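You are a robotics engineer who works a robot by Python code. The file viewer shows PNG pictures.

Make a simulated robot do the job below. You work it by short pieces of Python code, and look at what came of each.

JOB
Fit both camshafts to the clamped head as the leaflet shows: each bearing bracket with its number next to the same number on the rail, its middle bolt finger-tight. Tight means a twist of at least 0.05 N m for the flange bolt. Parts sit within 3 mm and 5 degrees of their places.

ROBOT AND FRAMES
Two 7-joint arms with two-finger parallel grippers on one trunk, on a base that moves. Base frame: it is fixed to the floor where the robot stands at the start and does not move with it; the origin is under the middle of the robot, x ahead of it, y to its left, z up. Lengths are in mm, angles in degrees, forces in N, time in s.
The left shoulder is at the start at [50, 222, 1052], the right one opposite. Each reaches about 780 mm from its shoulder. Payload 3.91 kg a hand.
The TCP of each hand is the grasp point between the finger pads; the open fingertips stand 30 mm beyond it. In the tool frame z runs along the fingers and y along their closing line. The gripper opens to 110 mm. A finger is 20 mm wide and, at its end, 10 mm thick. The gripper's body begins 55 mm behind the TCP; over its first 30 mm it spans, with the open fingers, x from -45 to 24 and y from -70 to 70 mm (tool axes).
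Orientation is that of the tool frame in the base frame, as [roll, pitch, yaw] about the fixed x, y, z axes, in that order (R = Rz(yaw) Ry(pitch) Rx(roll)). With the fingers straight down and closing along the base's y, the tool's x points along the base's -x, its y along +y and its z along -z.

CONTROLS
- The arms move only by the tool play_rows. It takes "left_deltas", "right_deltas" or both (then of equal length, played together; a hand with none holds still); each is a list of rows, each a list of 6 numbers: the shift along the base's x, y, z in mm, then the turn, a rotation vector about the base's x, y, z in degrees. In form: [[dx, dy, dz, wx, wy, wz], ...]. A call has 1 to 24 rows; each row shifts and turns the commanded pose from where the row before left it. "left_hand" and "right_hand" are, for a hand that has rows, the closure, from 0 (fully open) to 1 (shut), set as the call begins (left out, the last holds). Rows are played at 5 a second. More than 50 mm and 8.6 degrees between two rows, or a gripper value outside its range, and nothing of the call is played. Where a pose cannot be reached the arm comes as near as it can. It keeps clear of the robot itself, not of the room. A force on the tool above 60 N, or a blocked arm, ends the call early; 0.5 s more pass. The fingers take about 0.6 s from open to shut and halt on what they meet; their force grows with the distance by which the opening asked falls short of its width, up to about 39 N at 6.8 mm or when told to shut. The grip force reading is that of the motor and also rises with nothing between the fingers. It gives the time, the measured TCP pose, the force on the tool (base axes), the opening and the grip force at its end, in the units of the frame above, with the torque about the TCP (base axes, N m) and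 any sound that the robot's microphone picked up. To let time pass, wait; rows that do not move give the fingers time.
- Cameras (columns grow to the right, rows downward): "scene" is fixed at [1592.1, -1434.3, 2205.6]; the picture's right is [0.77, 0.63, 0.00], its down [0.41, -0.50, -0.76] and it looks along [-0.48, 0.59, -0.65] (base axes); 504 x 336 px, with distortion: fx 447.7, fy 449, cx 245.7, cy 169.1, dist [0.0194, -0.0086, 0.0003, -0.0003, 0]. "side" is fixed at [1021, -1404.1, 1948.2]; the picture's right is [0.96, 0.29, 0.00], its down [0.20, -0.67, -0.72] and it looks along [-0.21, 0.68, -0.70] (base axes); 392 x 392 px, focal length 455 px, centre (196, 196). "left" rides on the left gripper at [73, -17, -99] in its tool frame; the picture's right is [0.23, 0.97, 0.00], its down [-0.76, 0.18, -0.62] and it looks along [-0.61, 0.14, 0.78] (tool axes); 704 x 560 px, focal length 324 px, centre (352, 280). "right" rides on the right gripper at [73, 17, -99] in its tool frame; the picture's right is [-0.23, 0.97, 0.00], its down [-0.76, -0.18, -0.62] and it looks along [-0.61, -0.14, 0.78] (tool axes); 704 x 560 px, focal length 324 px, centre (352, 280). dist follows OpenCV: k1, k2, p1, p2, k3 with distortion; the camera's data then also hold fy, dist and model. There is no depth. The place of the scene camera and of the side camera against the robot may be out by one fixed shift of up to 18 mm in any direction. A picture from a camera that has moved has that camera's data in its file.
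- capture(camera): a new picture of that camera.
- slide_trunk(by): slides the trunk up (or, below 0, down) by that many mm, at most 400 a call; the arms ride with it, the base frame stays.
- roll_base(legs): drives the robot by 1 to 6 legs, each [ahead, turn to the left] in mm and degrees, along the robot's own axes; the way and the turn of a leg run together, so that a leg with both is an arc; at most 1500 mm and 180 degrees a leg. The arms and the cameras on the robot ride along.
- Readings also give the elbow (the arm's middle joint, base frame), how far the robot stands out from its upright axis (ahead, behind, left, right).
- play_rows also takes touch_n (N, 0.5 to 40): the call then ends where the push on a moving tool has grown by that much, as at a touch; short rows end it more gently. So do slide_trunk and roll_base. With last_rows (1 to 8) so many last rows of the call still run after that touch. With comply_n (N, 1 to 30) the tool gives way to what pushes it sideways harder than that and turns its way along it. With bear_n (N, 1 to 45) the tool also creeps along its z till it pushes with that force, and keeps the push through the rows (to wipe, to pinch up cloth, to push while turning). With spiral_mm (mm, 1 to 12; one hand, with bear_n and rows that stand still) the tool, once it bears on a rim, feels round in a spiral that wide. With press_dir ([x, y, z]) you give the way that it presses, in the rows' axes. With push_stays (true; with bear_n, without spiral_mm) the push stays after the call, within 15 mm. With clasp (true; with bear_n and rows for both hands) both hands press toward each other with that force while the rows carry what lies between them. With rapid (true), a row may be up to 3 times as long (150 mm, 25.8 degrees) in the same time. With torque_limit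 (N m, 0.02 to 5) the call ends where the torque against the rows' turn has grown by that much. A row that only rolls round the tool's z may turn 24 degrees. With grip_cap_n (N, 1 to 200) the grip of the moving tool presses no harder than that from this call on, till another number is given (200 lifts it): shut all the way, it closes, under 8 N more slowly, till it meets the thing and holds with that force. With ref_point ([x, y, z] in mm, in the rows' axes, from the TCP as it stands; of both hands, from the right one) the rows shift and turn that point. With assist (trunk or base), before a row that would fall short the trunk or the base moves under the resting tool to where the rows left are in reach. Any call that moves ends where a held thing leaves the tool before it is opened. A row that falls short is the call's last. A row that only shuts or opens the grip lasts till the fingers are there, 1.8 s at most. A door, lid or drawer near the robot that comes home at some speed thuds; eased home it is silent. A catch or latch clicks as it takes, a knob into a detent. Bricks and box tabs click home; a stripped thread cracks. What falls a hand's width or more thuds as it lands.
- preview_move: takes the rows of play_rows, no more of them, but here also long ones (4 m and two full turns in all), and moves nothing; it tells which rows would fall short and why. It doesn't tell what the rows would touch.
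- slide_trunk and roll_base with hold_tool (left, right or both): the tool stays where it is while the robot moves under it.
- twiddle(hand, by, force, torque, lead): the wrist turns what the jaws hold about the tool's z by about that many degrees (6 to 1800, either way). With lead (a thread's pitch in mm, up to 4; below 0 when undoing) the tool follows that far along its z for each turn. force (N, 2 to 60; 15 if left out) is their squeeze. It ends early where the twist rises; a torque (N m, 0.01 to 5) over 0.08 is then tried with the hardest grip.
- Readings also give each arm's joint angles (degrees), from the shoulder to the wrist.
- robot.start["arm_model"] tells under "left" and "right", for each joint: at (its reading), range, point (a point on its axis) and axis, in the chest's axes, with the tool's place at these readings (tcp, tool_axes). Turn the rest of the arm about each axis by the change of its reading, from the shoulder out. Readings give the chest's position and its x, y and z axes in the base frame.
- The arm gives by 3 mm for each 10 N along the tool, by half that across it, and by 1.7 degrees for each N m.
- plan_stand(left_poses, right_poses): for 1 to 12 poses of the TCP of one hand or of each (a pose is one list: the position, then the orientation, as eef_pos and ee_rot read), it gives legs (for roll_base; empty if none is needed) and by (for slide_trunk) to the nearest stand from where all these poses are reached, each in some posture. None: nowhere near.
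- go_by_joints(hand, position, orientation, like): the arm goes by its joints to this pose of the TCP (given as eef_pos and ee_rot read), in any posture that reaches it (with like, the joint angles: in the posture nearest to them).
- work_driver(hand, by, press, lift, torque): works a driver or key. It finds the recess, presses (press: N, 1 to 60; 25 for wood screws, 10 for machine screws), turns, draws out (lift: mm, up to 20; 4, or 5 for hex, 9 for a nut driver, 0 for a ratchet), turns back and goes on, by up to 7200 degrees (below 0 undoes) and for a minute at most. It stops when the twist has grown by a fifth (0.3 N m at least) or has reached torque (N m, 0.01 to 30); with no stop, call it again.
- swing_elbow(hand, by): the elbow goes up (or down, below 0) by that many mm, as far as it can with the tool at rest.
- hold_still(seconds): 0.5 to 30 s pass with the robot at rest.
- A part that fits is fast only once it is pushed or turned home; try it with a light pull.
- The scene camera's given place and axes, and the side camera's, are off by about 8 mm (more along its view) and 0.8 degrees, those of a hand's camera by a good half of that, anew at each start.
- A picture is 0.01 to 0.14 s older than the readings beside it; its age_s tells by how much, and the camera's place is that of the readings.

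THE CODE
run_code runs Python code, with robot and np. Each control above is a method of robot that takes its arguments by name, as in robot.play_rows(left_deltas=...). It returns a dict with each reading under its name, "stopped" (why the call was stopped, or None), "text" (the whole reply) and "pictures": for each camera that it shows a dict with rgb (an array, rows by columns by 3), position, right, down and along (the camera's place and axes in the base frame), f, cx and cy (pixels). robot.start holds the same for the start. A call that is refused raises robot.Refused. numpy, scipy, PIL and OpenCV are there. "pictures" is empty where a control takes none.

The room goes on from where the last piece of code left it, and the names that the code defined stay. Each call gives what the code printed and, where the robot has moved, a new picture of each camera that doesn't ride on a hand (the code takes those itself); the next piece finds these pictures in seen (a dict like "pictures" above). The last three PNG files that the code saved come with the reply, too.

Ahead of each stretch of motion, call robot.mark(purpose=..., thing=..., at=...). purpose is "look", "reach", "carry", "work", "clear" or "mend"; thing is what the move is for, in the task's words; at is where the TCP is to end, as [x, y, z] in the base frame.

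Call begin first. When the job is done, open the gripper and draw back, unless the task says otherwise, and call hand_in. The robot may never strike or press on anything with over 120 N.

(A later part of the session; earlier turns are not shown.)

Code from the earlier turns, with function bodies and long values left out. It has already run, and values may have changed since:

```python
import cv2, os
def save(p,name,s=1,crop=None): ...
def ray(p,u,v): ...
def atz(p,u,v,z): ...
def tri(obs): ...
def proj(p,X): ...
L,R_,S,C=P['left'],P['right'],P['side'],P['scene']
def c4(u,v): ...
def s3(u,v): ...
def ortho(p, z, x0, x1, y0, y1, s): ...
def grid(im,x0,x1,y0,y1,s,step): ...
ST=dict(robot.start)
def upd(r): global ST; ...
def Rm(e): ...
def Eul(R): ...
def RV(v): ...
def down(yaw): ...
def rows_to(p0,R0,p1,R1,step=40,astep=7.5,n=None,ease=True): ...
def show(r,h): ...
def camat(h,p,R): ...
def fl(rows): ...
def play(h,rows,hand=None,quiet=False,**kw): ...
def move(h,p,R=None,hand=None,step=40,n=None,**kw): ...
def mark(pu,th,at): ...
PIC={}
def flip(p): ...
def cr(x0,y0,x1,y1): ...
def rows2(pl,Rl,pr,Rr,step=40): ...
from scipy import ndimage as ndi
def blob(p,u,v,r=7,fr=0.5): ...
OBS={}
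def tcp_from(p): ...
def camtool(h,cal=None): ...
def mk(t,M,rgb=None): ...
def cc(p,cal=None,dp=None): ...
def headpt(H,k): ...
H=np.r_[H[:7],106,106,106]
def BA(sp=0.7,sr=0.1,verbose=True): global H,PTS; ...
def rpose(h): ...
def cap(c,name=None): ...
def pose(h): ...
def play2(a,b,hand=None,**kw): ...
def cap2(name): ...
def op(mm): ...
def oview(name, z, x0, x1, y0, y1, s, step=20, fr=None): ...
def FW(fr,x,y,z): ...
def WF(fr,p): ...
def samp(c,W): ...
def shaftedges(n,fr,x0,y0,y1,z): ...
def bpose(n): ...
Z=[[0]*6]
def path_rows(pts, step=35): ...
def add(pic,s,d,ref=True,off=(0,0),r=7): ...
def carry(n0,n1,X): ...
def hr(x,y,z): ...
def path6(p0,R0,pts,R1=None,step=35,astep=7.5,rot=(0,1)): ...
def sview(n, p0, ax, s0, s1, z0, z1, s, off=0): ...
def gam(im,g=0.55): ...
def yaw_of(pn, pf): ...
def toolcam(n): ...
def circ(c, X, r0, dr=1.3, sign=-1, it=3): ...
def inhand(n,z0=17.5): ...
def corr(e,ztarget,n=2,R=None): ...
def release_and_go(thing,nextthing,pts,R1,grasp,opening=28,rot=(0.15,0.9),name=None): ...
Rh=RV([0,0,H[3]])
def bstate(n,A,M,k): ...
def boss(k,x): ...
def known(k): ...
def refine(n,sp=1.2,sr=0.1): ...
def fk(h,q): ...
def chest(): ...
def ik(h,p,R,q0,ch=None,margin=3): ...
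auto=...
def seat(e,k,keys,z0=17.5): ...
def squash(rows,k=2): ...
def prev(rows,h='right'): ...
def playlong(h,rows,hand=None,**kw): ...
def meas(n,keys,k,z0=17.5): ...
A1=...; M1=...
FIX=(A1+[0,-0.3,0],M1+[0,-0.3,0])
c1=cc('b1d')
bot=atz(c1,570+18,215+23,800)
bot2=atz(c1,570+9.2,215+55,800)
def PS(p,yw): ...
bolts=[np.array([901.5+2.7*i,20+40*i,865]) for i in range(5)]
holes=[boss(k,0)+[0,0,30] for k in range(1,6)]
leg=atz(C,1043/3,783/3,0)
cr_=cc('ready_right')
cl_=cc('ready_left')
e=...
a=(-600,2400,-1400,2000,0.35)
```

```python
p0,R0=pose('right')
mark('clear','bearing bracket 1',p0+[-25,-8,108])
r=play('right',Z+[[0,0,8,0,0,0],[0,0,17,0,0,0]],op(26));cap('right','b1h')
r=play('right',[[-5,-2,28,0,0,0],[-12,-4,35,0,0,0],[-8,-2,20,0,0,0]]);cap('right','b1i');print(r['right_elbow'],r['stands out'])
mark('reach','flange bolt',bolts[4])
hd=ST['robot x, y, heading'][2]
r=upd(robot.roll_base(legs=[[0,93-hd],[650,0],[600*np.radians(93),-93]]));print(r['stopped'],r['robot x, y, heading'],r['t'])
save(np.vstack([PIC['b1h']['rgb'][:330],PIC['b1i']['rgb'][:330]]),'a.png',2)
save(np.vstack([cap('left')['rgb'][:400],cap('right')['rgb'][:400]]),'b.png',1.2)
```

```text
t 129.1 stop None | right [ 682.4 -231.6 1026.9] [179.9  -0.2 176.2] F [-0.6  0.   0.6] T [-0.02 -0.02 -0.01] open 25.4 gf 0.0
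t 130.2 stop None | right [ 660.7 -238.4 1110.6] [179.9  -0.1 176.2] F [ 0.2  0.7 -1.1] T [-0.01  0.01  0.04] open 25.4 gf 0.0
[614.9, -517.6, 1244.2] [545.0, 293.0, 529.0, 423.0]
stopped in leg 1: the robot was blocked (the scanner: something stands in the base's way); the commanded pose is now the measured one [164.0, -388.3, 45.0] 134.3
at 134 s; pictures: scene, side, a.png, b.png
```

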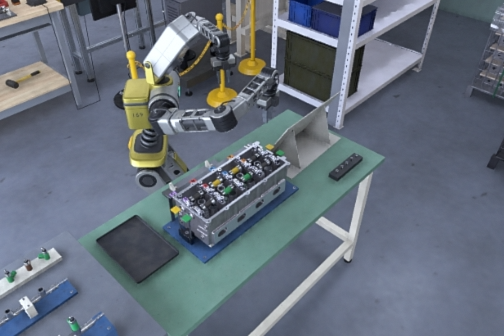

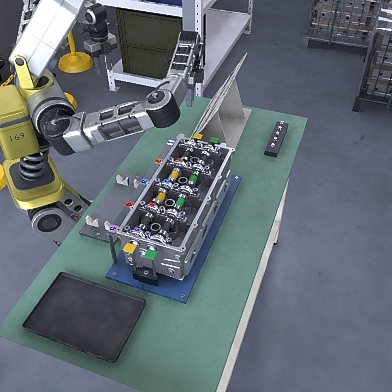

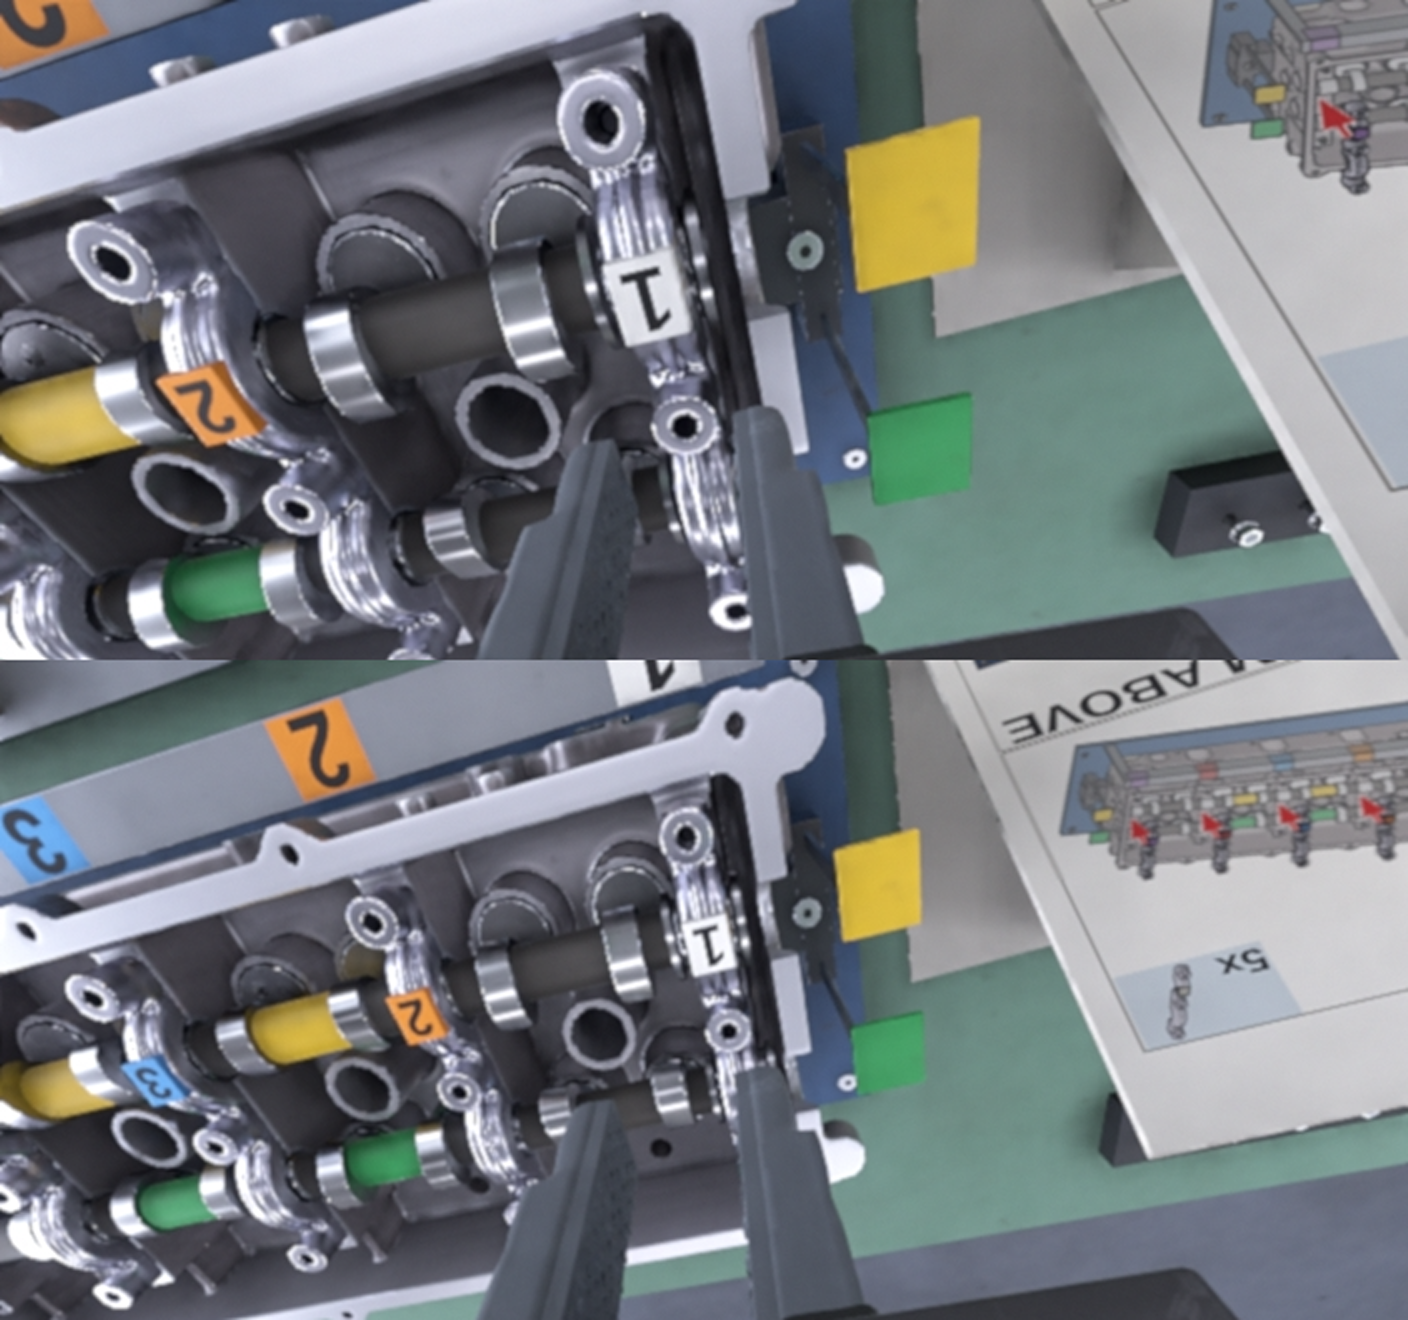

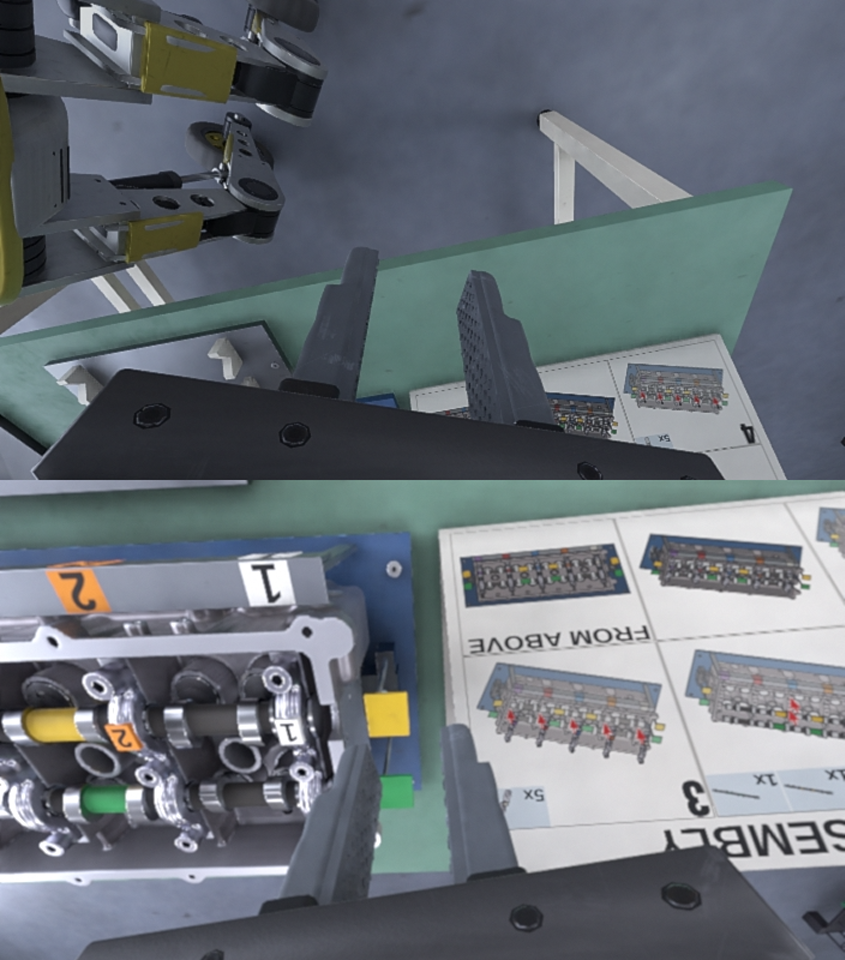

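```python
r=upd(robot.roll_base(legs=[[-200,0],[0,41],[830,0],[640*np.radians(90),-90]]));print(r['stopped'],r['robot x, y, heading'],r['t'])
save(np.vstack([cap('left')['rgb'][:400],cap('right','mid')['rgb'][:400]]),'b.png',1.2)
```

```text
None [781.9, 846.0, -6.2] 146.7
at 147 s; pictures: scene, side, b.png
```

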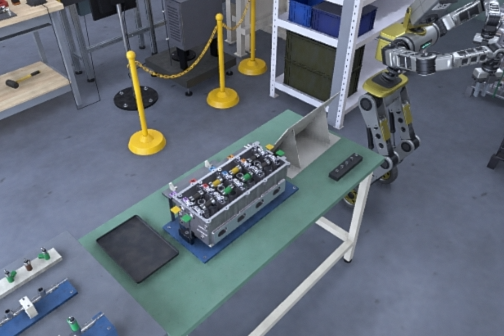

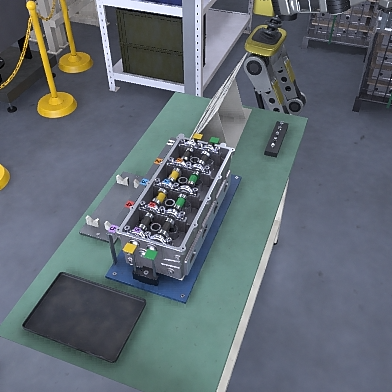

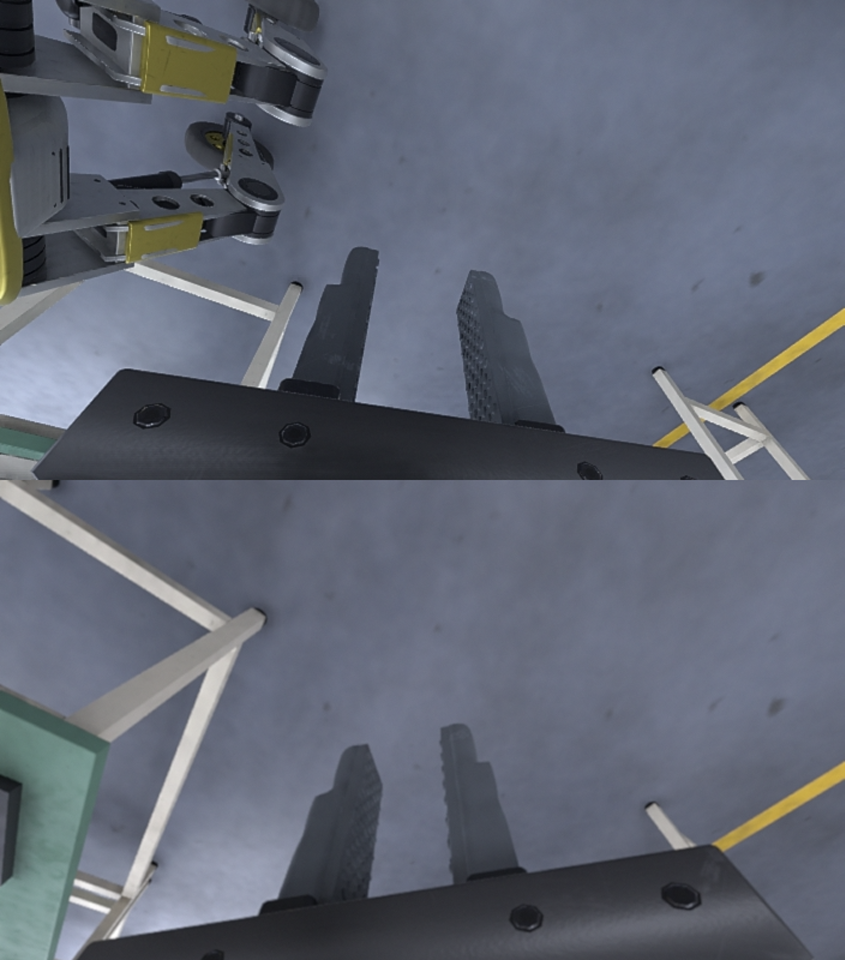

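```python
r=upd(robot.roll_base(legs=[[645*np.radians(87),-87],[250,0]]));print(r['stopped'],r['robot x, y, heading'],r['t'])
x,y,hd=r['robot x, y, heading'];h0,h1=np.radians(hd),np.radians(-148)
s,rad=np.linalg.solve([[np.cos(h0),np.sin(h0)-np.sin(h1)],[np.sin(h0),np.cos(h1)-np.cos(h0)]],[1248-x,-490-y]);print(s,rad)
if r['stopped'] is None and s>0 and rad>0:
    r=upd(robot.roll_base(legs=[[float(s),0],[float(rad*(h0-h1)),float(-148-hd)]]));print(r['text'])
save(np.vstack([cap('left','far_l')['rgb'][:400],cap('right','far_r')['rgb'][:400]]),'b.png',1.6)
```

```text
None [1317.0, -78.8, -94.8] 153.5
346.93691277302247 85.66508648091323
t: 158.3
left_eef_pos: [1091.7, -842.1, 1096.4]
left_ee_rot: [179.9, -0.1, -42.3]
left_contact_force: [1.0, -1.4, 0.1]
left_ft_torque: [-0.02, -0.03, 0.04]
left_opening: 33.8
left_gripper_force: 0.1
left_joint angles: [135.2, 57.7, -111.0, 126.1, 119.0, -91.4, -9.7]
left_elbow: [1342.8, -979.8, 1270.9]
right_eef_pos: [753.6, -622.1, 1112.0]
right_ee_rot: [179.9, -0.1, -5.9]
right_contact_force: [0.0, 0.2, -0.6]
right_ft_torque: [-0.01, 0.01, -0.03]
right_opening: 25.4
right_gripper_force: 0.0
right_joint angles: [110.0, 31.3, -92.0, 81.0, 105.8, -100.8, 88.6]
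right_elbow: [805.6, -344.7, 1238.5]
trunk travel left (down, up): [-394.0, 89.0]
robot x, y, heading: [1247.2, -493.6, -148.4]
stands out: [545.0, 293.0, 529.0, 423.0]
chest position: [1249.9, -493.2, 1151.6]
chest axes: [[-0.8496, -0.5274, -0.0001], [0.5274, -0.8496, -0.0002], [0.0001, -0.0002, 1.0]]
stops so far: 1
at 158 s; pictures: scene, side, b.png
```

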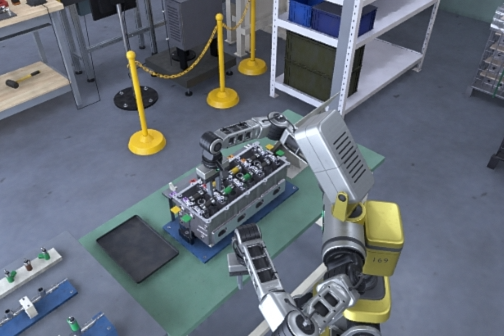

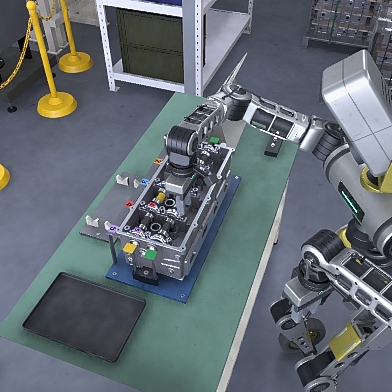

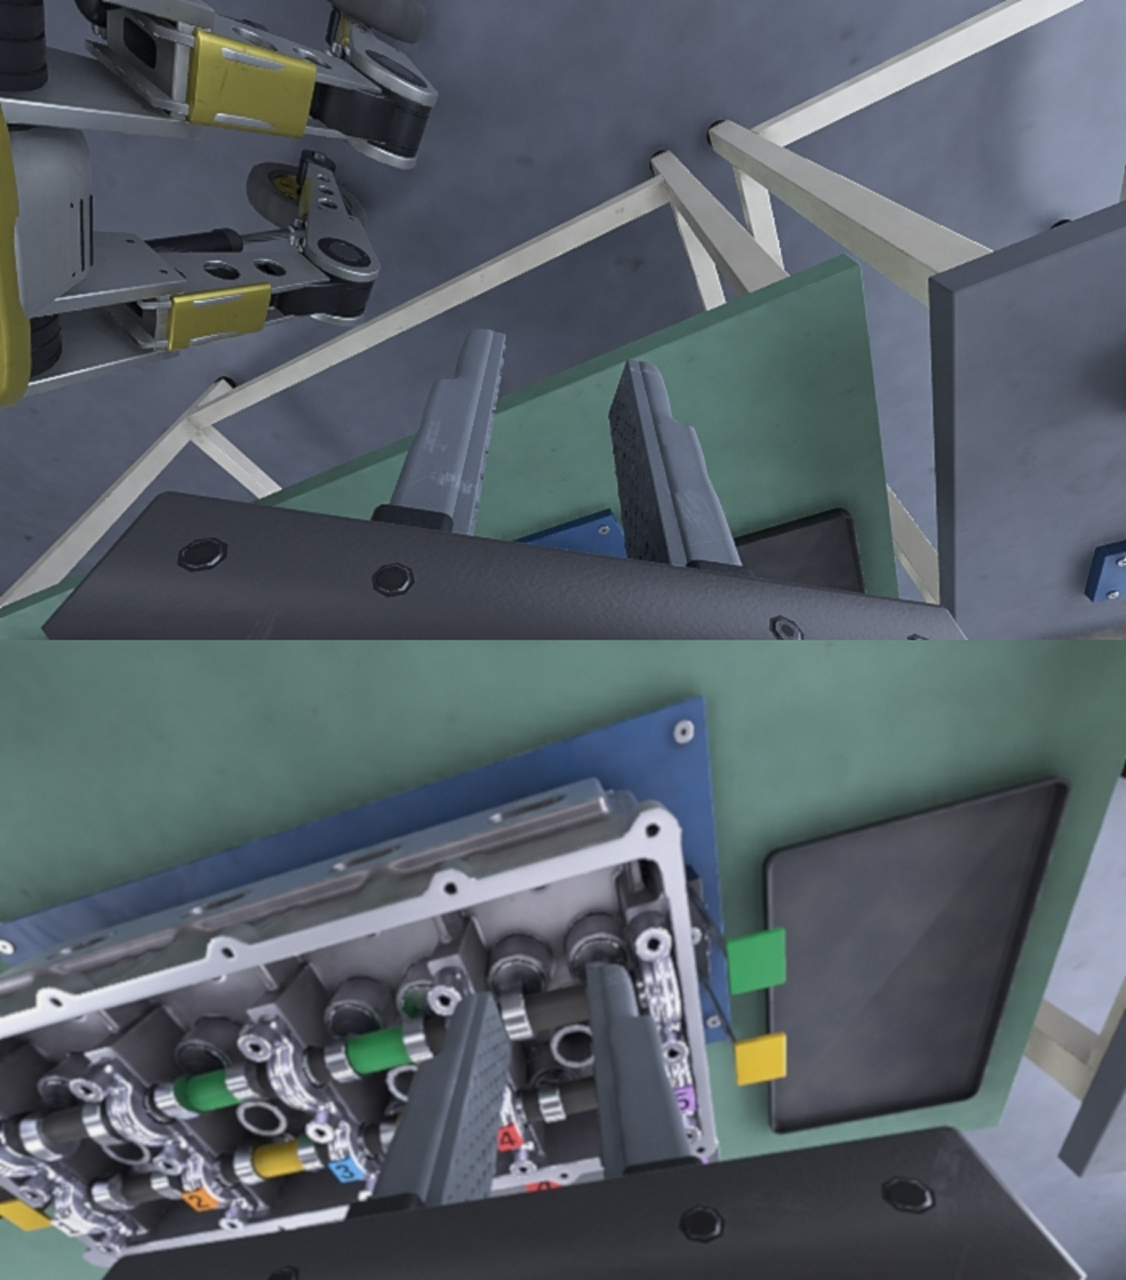

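```python
auto('far_r',['RF5','RF4','RF3','T5f','T4f','T3f','T3m'],9);refine('far_r',3,0.4)
YB=H[3]+180
p0,R0=pose('right')
rows=path6(p0,R0,[[865,-200,1045],[895,-25,960],[901.5,20,895]],down(YB),step=38)
if prev(rows+[[11,160,0,0,0,0],[0,0,-32,0,0,0]]):
    mark('reach','flange bolt',bolts[0])
    r=play('right',rows[:-3],op(22));cap('right','n1a')
    r=play('right',rows[-3:]);cap('right','n1b');print(r['right_joint angles'],r['right_elbow'])
    save(np.vstack([PIC['n1a']['rgb'][:330],PIC['n1b']['rgb'][:330]]),'a.png',2)
```

```text
far_r [('RF5', 1.7, 1.9), ('RF4', 1.7, 1.9), ('RF3', 0.6, 1.6), ('T5f', 1.7, 2.1), ('T4f', 1.6, 3.7), ('T3f', 1.1, 3.1)]
far_r dp [ 0.92  1.21 -1.71 -0.16 -0.16 -0.07] ['RF5', 'RF4', 'RF3', 'T5f', 'T4f', 'T3f'] res [ 0.21  0.1  -0.2   0.35  0.26  0.97  0.21 -0.05 -0.26 -1.3  -0.3  -0.48]
every row is in reach 22
t 162.2 stop None | right [895.  -39.1 967.1] [179.9   0.3  -4.4] F [ 1.3  0.6 -0.1] T [ 0.01  0.   -0.04] open 21.7 gf 0.0
t 163.3 stop None | right [903.8  20.3 893.5] [179.7   0.   -3.9] F [ 0.2 -0.3 -0.1] T [ 0.01  0.02 -0.03] open 21.7 gf 0.2
[95.0, 143.4, -102.3, 100.9, 84.4, -81.7, -6.0] [1178.5, -46.7, 1125.7]
at 163 s; pictures: scene, side, a.png
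```

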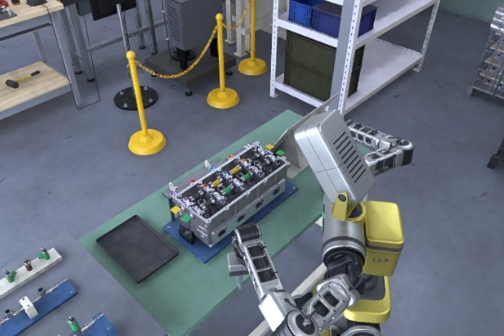

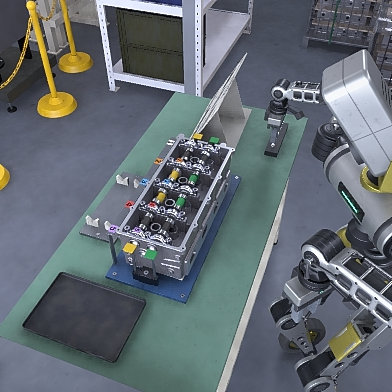

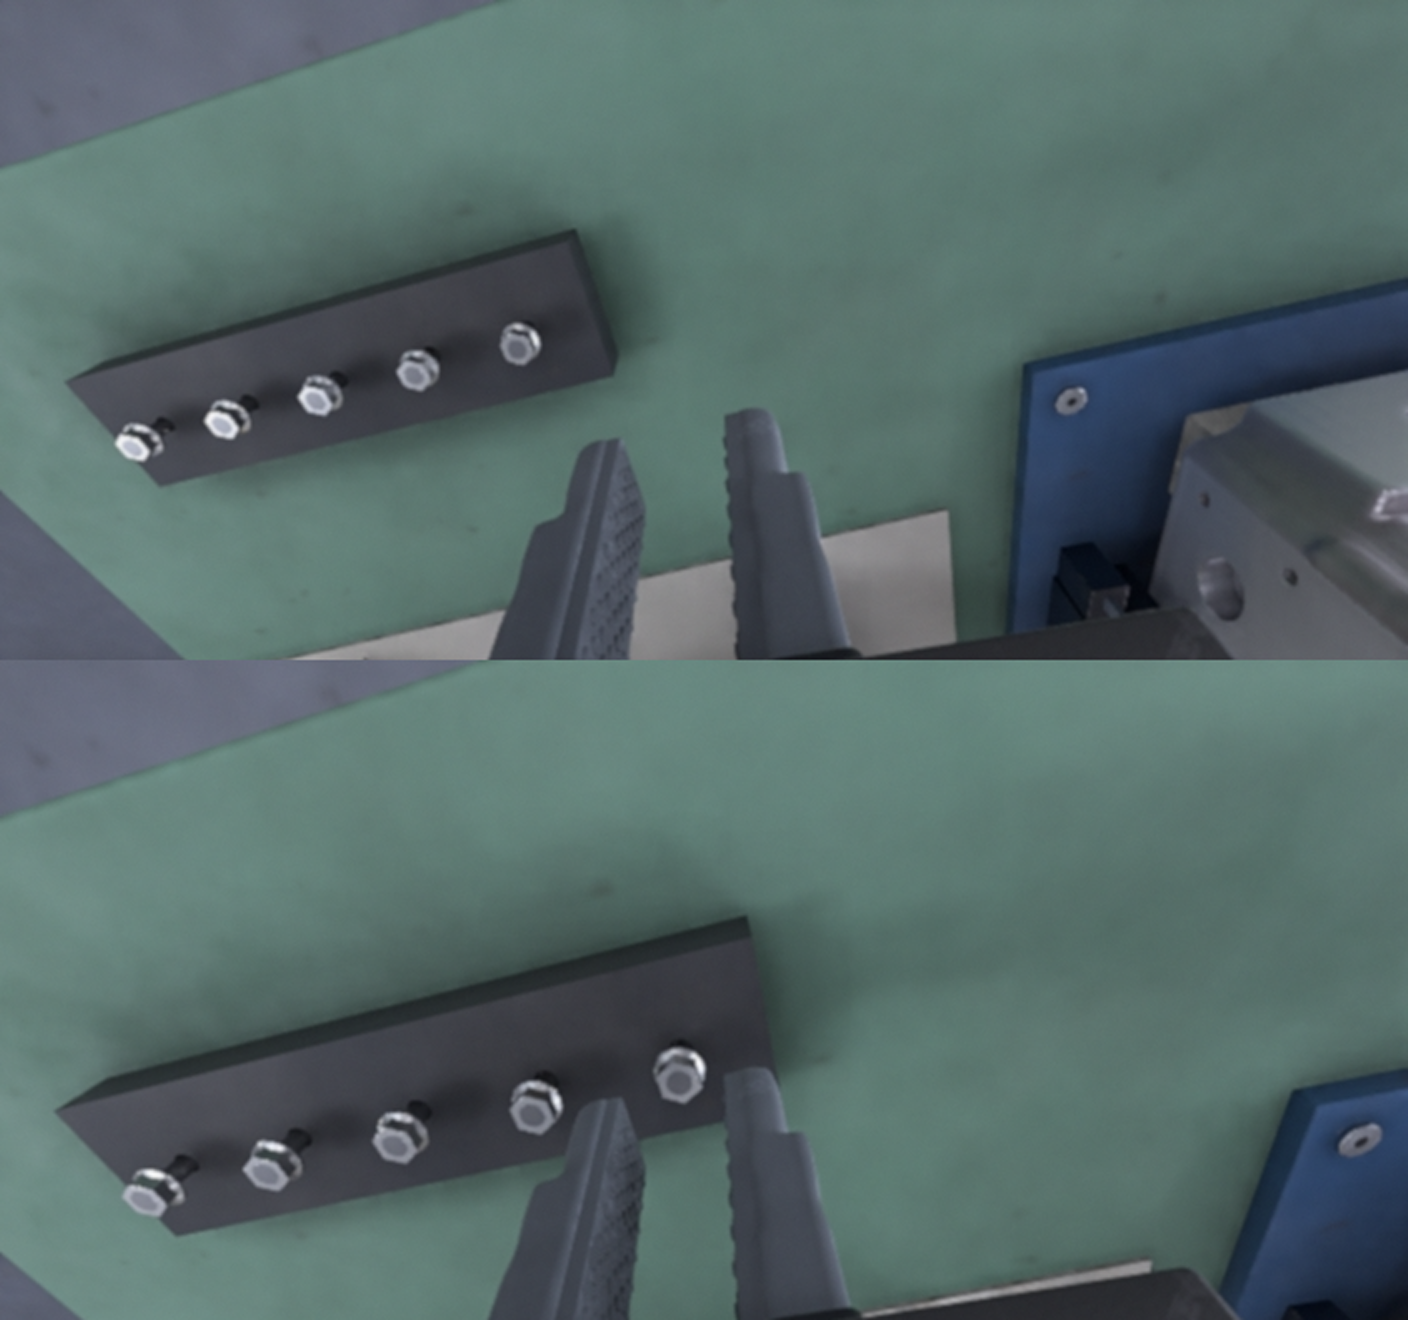

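```python
add('n1a',2,dict(PB=(1071,401)));add('n1b',2,dict(PB=(1360,1141-660)));refine('n1a',1.5);refine('n1b',1.5)
na=[(518,349),(414,375),(315,400),(222,424),(133,446)];nb=[(679,1083),(533,1114),(396,1144),(267,1173),(146,1199)]
def topc(n,u,v,z=840):
    c=cc(n);X,r0=circ(c,atz(c,u,v,z),3.8,dr=0.9,sign=1);return proj(c,X),r0
NT=[]
for i in range(5):
    a,ra=topc('n1a',na[i][0]/2,na[i][1]/2);b,rb=topc('n1b',nb[i][0]/2,(nb[i][1]-660)/2)
    o=[(cc('n1a'),*a),(cc('n1b'),*b)]
    print(i,*tri(o),ra,rb);NT.append(b)
    if i==0: print('with b1d',*tri(o+[(cc('b1d'),570+59.3,215+56.5)]))
def tiles(n,Xs,z,w=12,s=11):
    out=[]
    for X in Xs:
        out.append(oview(n,z,-w,w,-w,w,s,5,(X[:2],H[3])))
    return np.hstack(out)
ZT=841;N=[atz(cc('n1b'),*b,ZT) for b in NT];print(np.array(N))
save(np.vstack([tiles('n1b',N,ZT),tiles('n1b',N,ZT-7),tiles('n1b',N,820)]),'a.png')
save(PIC['n1b'],'b.png',9,(55,205,215,285))
```

```text
n1a dp [ 1.37 -1.98 -0.04 -0.02 -0.02  0.03] ['PB'] res [ 0.07 -0.08]
n1b dp [ 2.24 -1.59 -0.34 -0.   -0.01  0.04] ['PB'] res [ 0.04 -0.09]
0 [903.87  21.27 839.19] [0.32 0.32] 3.2536204825722117 3.255423346291377
with b1d [903.61  21.4  838.39] [0.43 0.25 0.19]
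1 [906.61  61.12 839.25] [0.24 0.24] 3.2850755043632947 3.2572811723492245
2 [908.87 101.6  838.4 ] [0.23 0.23] 3.3237632917314084 3.208076222173813
3 [910.48 144.5  835.39] [0.24 0.24] 3.1865243146792075 3.3293186715640246
4 [913.23 185.21 835.41] [0.13 0.13] 3.2201319376013946 3.3430763187897132
[[904.99  20.71 841.  ]
 [907.55  60.12 841.  ]
 [910.09  99.47 841.  ]
 [912.82 138.7  841.  ]
 [915.41 178.1  841.  ]]
at 163 s; pictures: a.png, b.png
```

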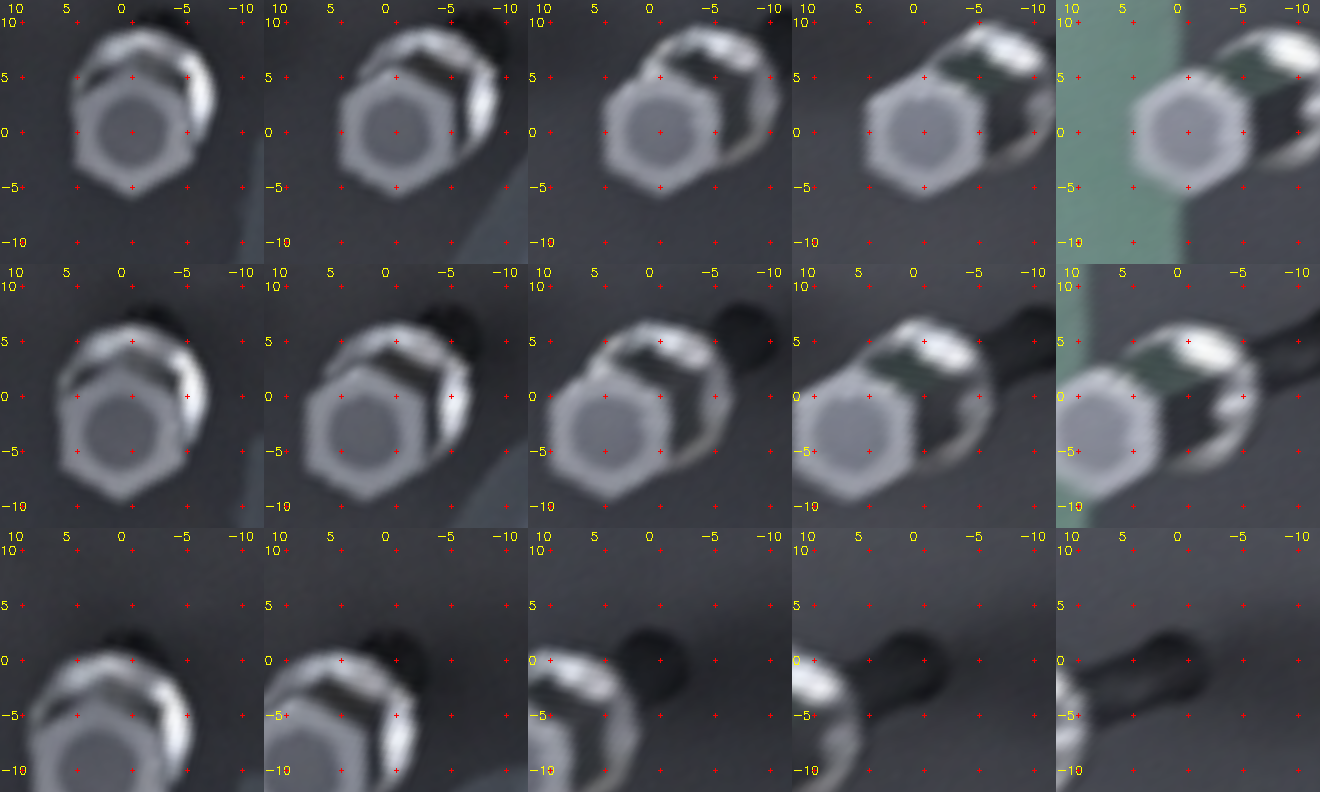

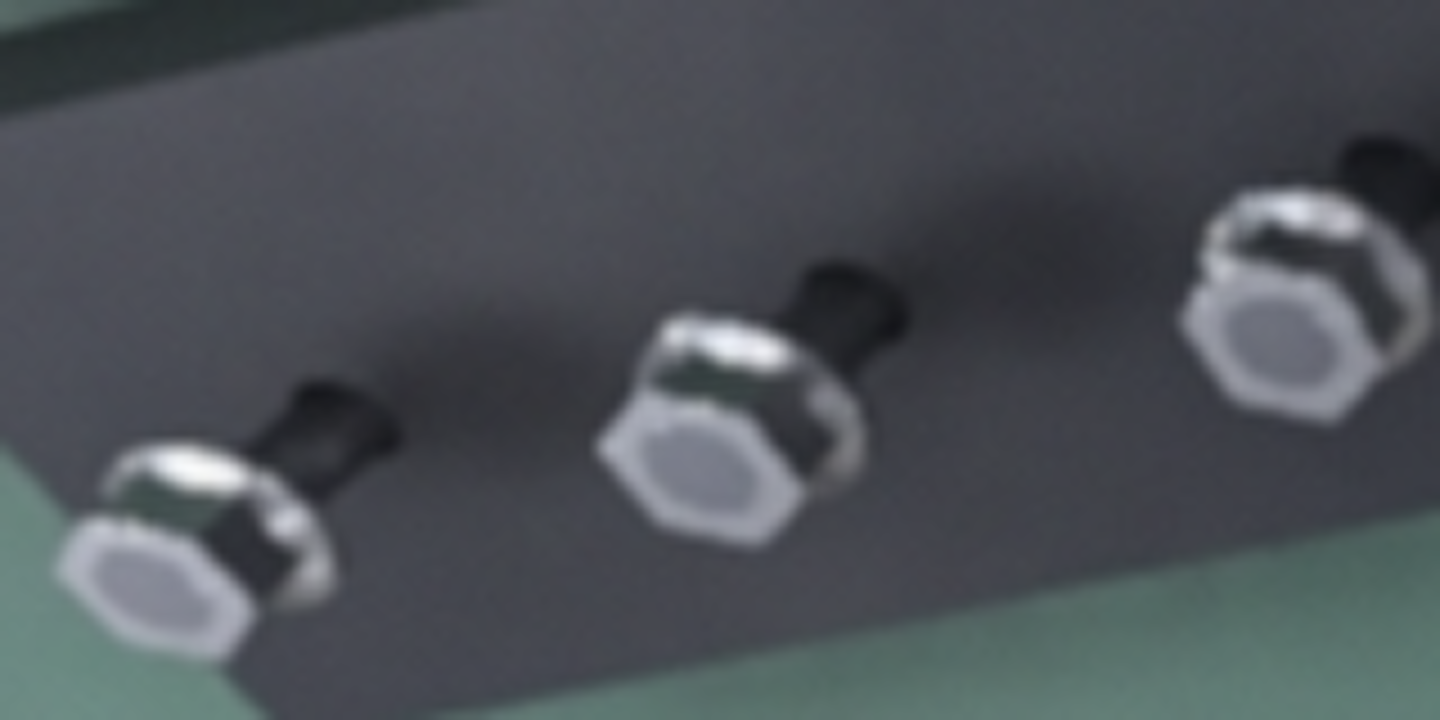

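```python
ZT=838.8;N=[atz(cc('n1b'),*b,ZT) for b in NT];print(np.array(N))
for i in range(5): PTS['N%d'%i]=N[i]
def locbolts(n,ids):
    # find the bolt heads' dished tops and fit the hand's place to them
    c=cc(n);G=ndi.gaussian_filter(cv2.cvtColor(c['rgb'],cv2.COLOR_RGB2GRAY).astype(np.float32),0.6)
    th=np.linspace(0,2*np.pi,24,endpoint=False);U=np.stack([np.cos(th),np.sin(th),0*th],1);best=None
    def val(W): uv=proj(c,W)-.5;return ndi.map_coordinates(G,[uv[...,1],uv[...,0]],order=1)
    for i in ids:
        if not 15<proj(c,N[i])[0]<690: continue
        g=np.arange(-5,5.01,0.25);O=np.stack([*np.meshgrid(g,g),np.zeros((len(g),len(g)))],-1).reshape(-1,1,3)+N[i]
        ring=val(O+U*4.2);inn=np.concatenate([val(O+U*2.3),val(O+U*1.2)],1)
        sc=ring.mean(1)-inn.mean(1)-1.0*ring.std(1)-1.5*inn.std(1)
        X,r0=circ(c,O[sc.argmax(),0],3.3,dr=0.8,sign=1)
        if abs(r0-3.3)<0.35: OBS[(n,'N%d'%i)]=tuple(proj(c,X))
    refine(n,1.8);auto(n,['PB'],5);refine(n,1.8)
    t,R=bpose(n);b=R.T@(N[ids[0]]-t);print('bolt top in tool',b);return b
def tobolt(n,i,zt_,k=2):
    t,R=bpose(n);return rows_to(t,R,N[i]+[0,0,zt_],down(YB),n=k)
r=play('right',tobolt('n1b',0,33,2)+Z);cap('right','n1c');b=locbolts('n1c',[0,1,2,3,4])
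if np.abs(b[:2]).max()<3:
    r=play('right',tobolt('n1c',0,25.5,2)+Z);cap('right','n1d');b=locbolts('n1d',[0,1,2,3,4])
    save(PIC['n1d'],'a.png',2,(0,0,704,380));save(PIC['n1d'],'b.png',10,(290,190,400,280))
```

```text
[[903.96  21.11 838.8 ]
 [906.56  61.1  838.8 ]
 [909.14 101.03 838.8 ]
 [911.9  140.84 838.8 ]
 [914.53 180.83 838.8 ]]
t 164.1 stop None | right [903.6  21.8 874.3] [179.8   0.1  -3.9] F [ 0.1  0.8 -0.4] T [-0.01 -0.01  0.03] open 21.7 gf 0.0
n1c dp [ 2.13 -1.41  0.1  -0.03 -0.   -0.06] ['N0', 'N1', 'N2', 'N3', 'N4'] res [ 0.1   0.04 -0.02  0.1  -0.01  0.03 -0.01 -0.08 -0.05 -0.15]
n1c []
n1c dp [ 2.13 -1.41  0.1  -0.03 -0.   -0.06] ['N0', 'N1', 'N2', 'N3', 'N4'] res [ 0.1   0.04 -0.02  0.1  -0.01  0.03 -0.01 -0.08 -0.05 -0.15]
bolt top in tool [-0.69  0.42 34.34]
t 164.8 stop None | right [902.9  21.8 864.2] [-179.7   -0.3   -3.9] F [-0.2  0.2  0.2] T [-0.02 -0.03 -0.01] open 21.7 gf 0.1
n1d dp [ 1.49 -0.63  0.44 -0.   -0.   -0.04] ['N0', 'N1', 'N2', 'N3', 'N4'] res [ 0.02 -0.01 -0.01  0.06  0.08  0.13 -0.04 -0.23 -0.06 -0.  ]
n1d []
n1d dp [ 1.49 -0.63  0.44 -0.   -0.   -0.04] ['N0', 'N1', 'N2', 'N3', 'N4'] res [ 0.02 -0.01 -0.01  0.06  0.08  0.13 -0.04 -0.23 -0.06 -0.  ]
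bolt top in tool [-0.08 -0.26 25.46]
at 165 s; pictures: scene, side, a.png, b.png
```

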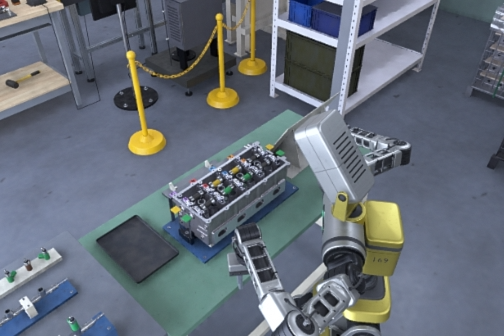

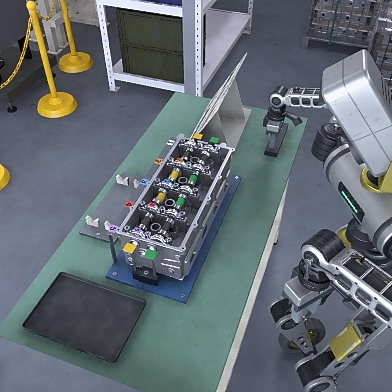

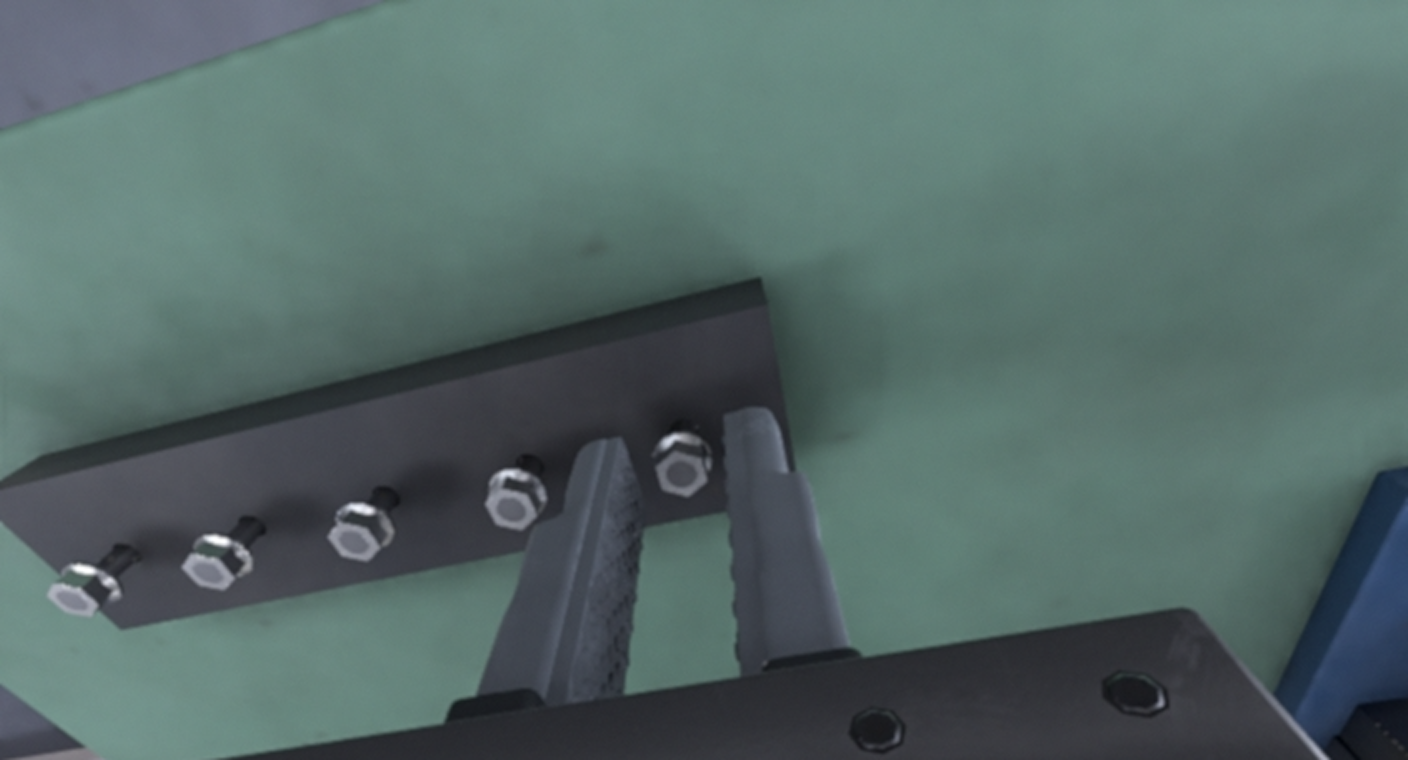

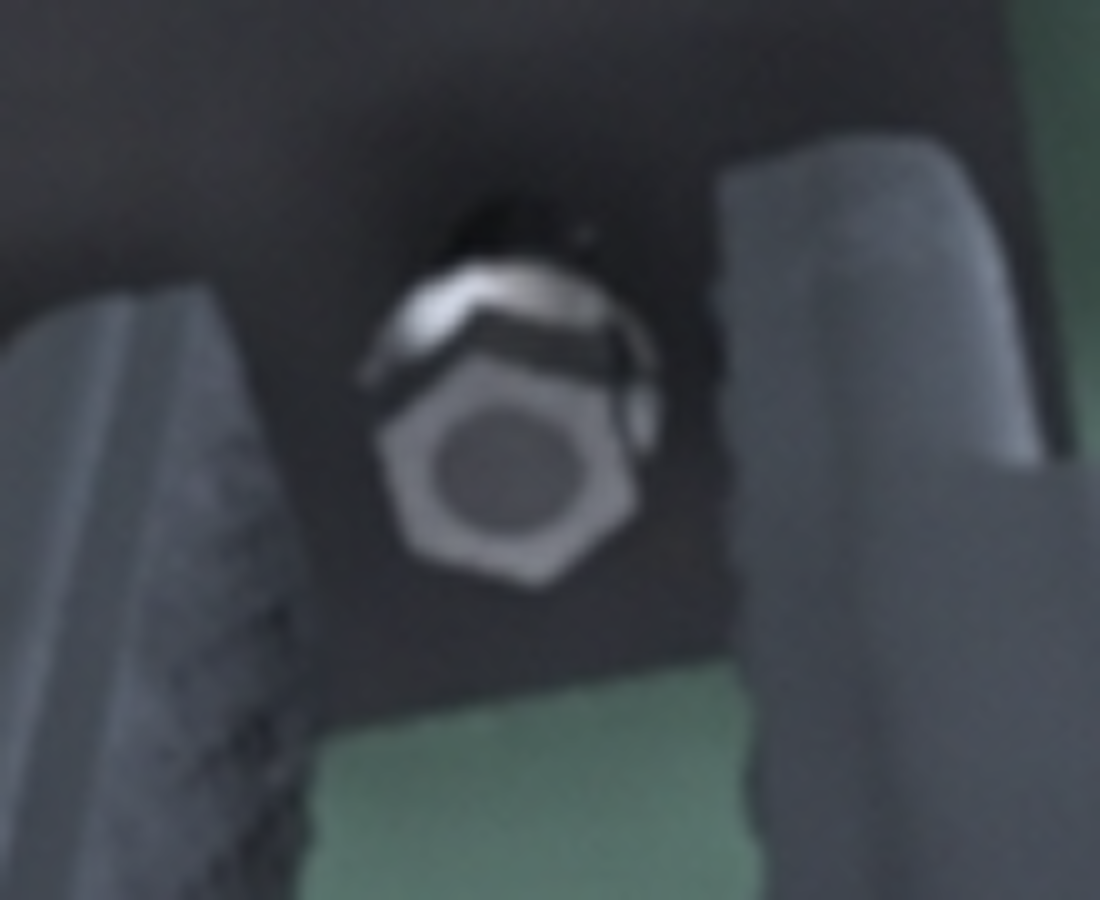

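```python
r=play('right',Z*2,1.0);cap('right','n1e')
if 7<r['right_opening']<11:
    mark('carry','flange bolt',boss(5,0)+[0,0,40])
    r=play('right',[[0,0,8,0,0,0],[0,0,14,0,0,0],[0,0,18,0,0,0]]);cap('right','n1f')
    save(np.hstack([gam(PIC[n]['rgb'][170:270,310:380],.7) for n in['n1e','n1f']]),'a.png',10)
else: save(PIC['n1e'],'a.png',10,(290,190,400,280))
```

```text
t 165.6 stop None | right [902.7  21.6 864.6] [-179.7   -0.3   -3.9] F [ 0.9 -0.5  0.3] T [-0.02  0.02 -0.01] open 9.0 gf 38.4
t 166.6 stop None | right [902.   21.4 904.4] [-179.7   -0.3   -3.9] F [-1.2  0.6  0.5] T [ 0.   -0.01  0.04] open 9.0 gf 38.8
at 167 s; pictures: scene, side, a.png
```

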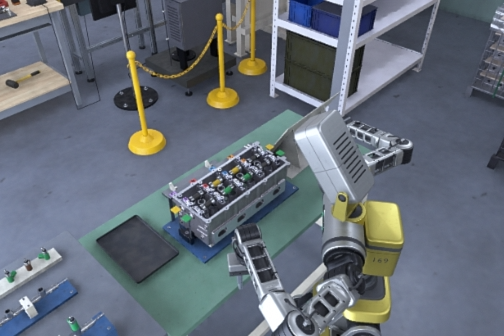

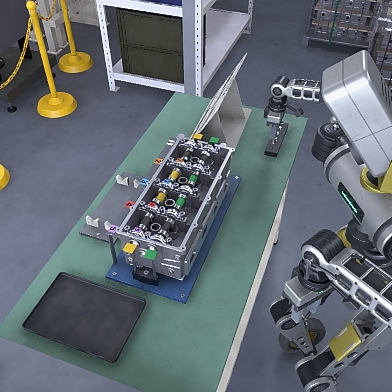

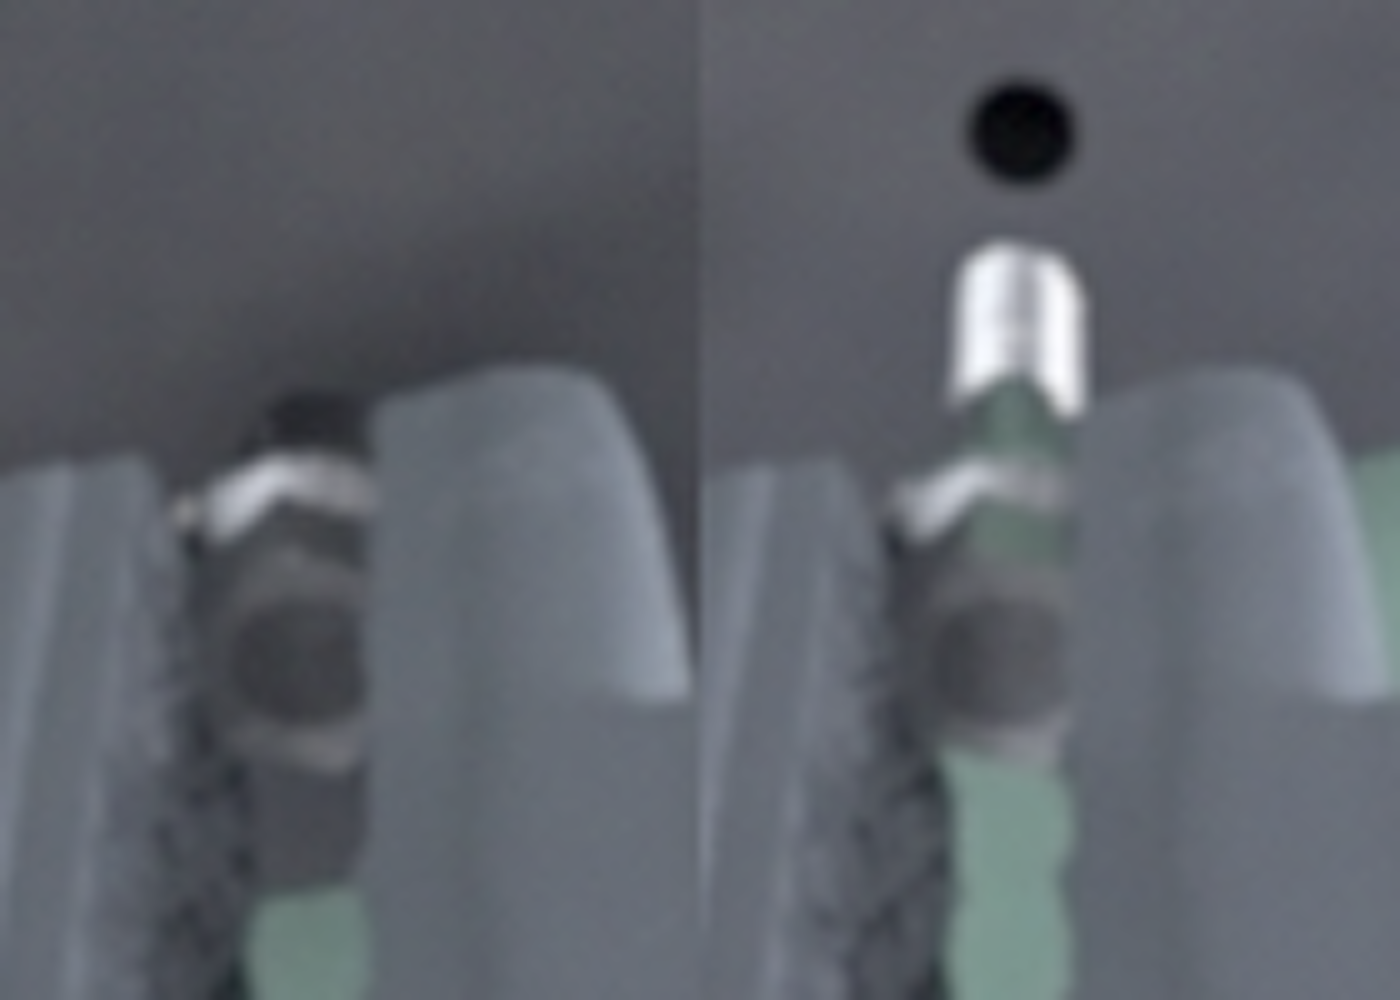

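```python
tc=toolcam('n1f');o,d=ray(tc,341.3,194.2);print('tip front',o+d*(2.7-o[0])/d[0]);o,d=ray(tc,341.9,201);print('mid',o+d*(0-o[0])/d[0])
TIP=np.array([0,-0.2,62.5])
def carrybolt(k):
    T=boss(k,0)+[0,0,TIP[2]];p0,R0=pose('right')
    pts=[p0+[-5,-45,55],[860,-115,1050],[775,-200,1078]]
    if k>1: pts+=[T+[25,60,36]]
    pts+=[T+[6,8,24],T+[0,0,10]]
    rows=path6(p0,R0,pts,down(YB),step=40)
    if prev(rows): return playlong('right',rows+Z)
r=carrybolt(5);print(r['right_joint angles'])
p=cap('right','n1g');auto('n1g',['T5f','T4f','T4m','RF4','RF5','T3m'],9);refine('n1g',1.8)
def tipstate(n,k):
    t,R=bpose(n);e=Rh.T@(t+R@TIP-boss(k,0));print('tip rel. hole',e,'tilt',Rh.T@R[:,2]*57.3);return e
tipstate('n1g',5)
save(p,'a.png',2,(0,0,704,380));save(gam(p['rgb'],.8),'b.png',10,(295,160,395,260))
```

```text
tip front [ 2.7  -0.29 64.77]
mid [ 0.  -0.6 62.3]
every row is in reach 22
t 171.7 stop None | right [ 650.8 -653.9 1051.2] [-179.9    0.    -3.7] F [-0.3  0.  -0.3] T [ 0.01  0.01 -0.02] open 9.0 gf 38.9
[97.3, 18.5, -84.3, 46.9, 89.6, -100.5, 64.2]
n1g [('T5f', -0.5, -0.4), ('T4f', -0.6, 3.2), ('T4m', -0.6, 2.5), ('T3m', -1.9, 2.5)]
n1g dp [ 0.2   0.26 -1.77 -0.07 -0.03 -0.12] ['T5f', 'T4f', 'T4m', 'T3m'] res [ 0.33  1.36 -1.   -1.33 -0.08 -0.32  0.58  0.19]
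tip rel. hole [-1.16  1.79  6.66] tilt [  0.05  -0.02 -57.3 ]
at 172 s; pictures: scene, side, a.png, b.png
```

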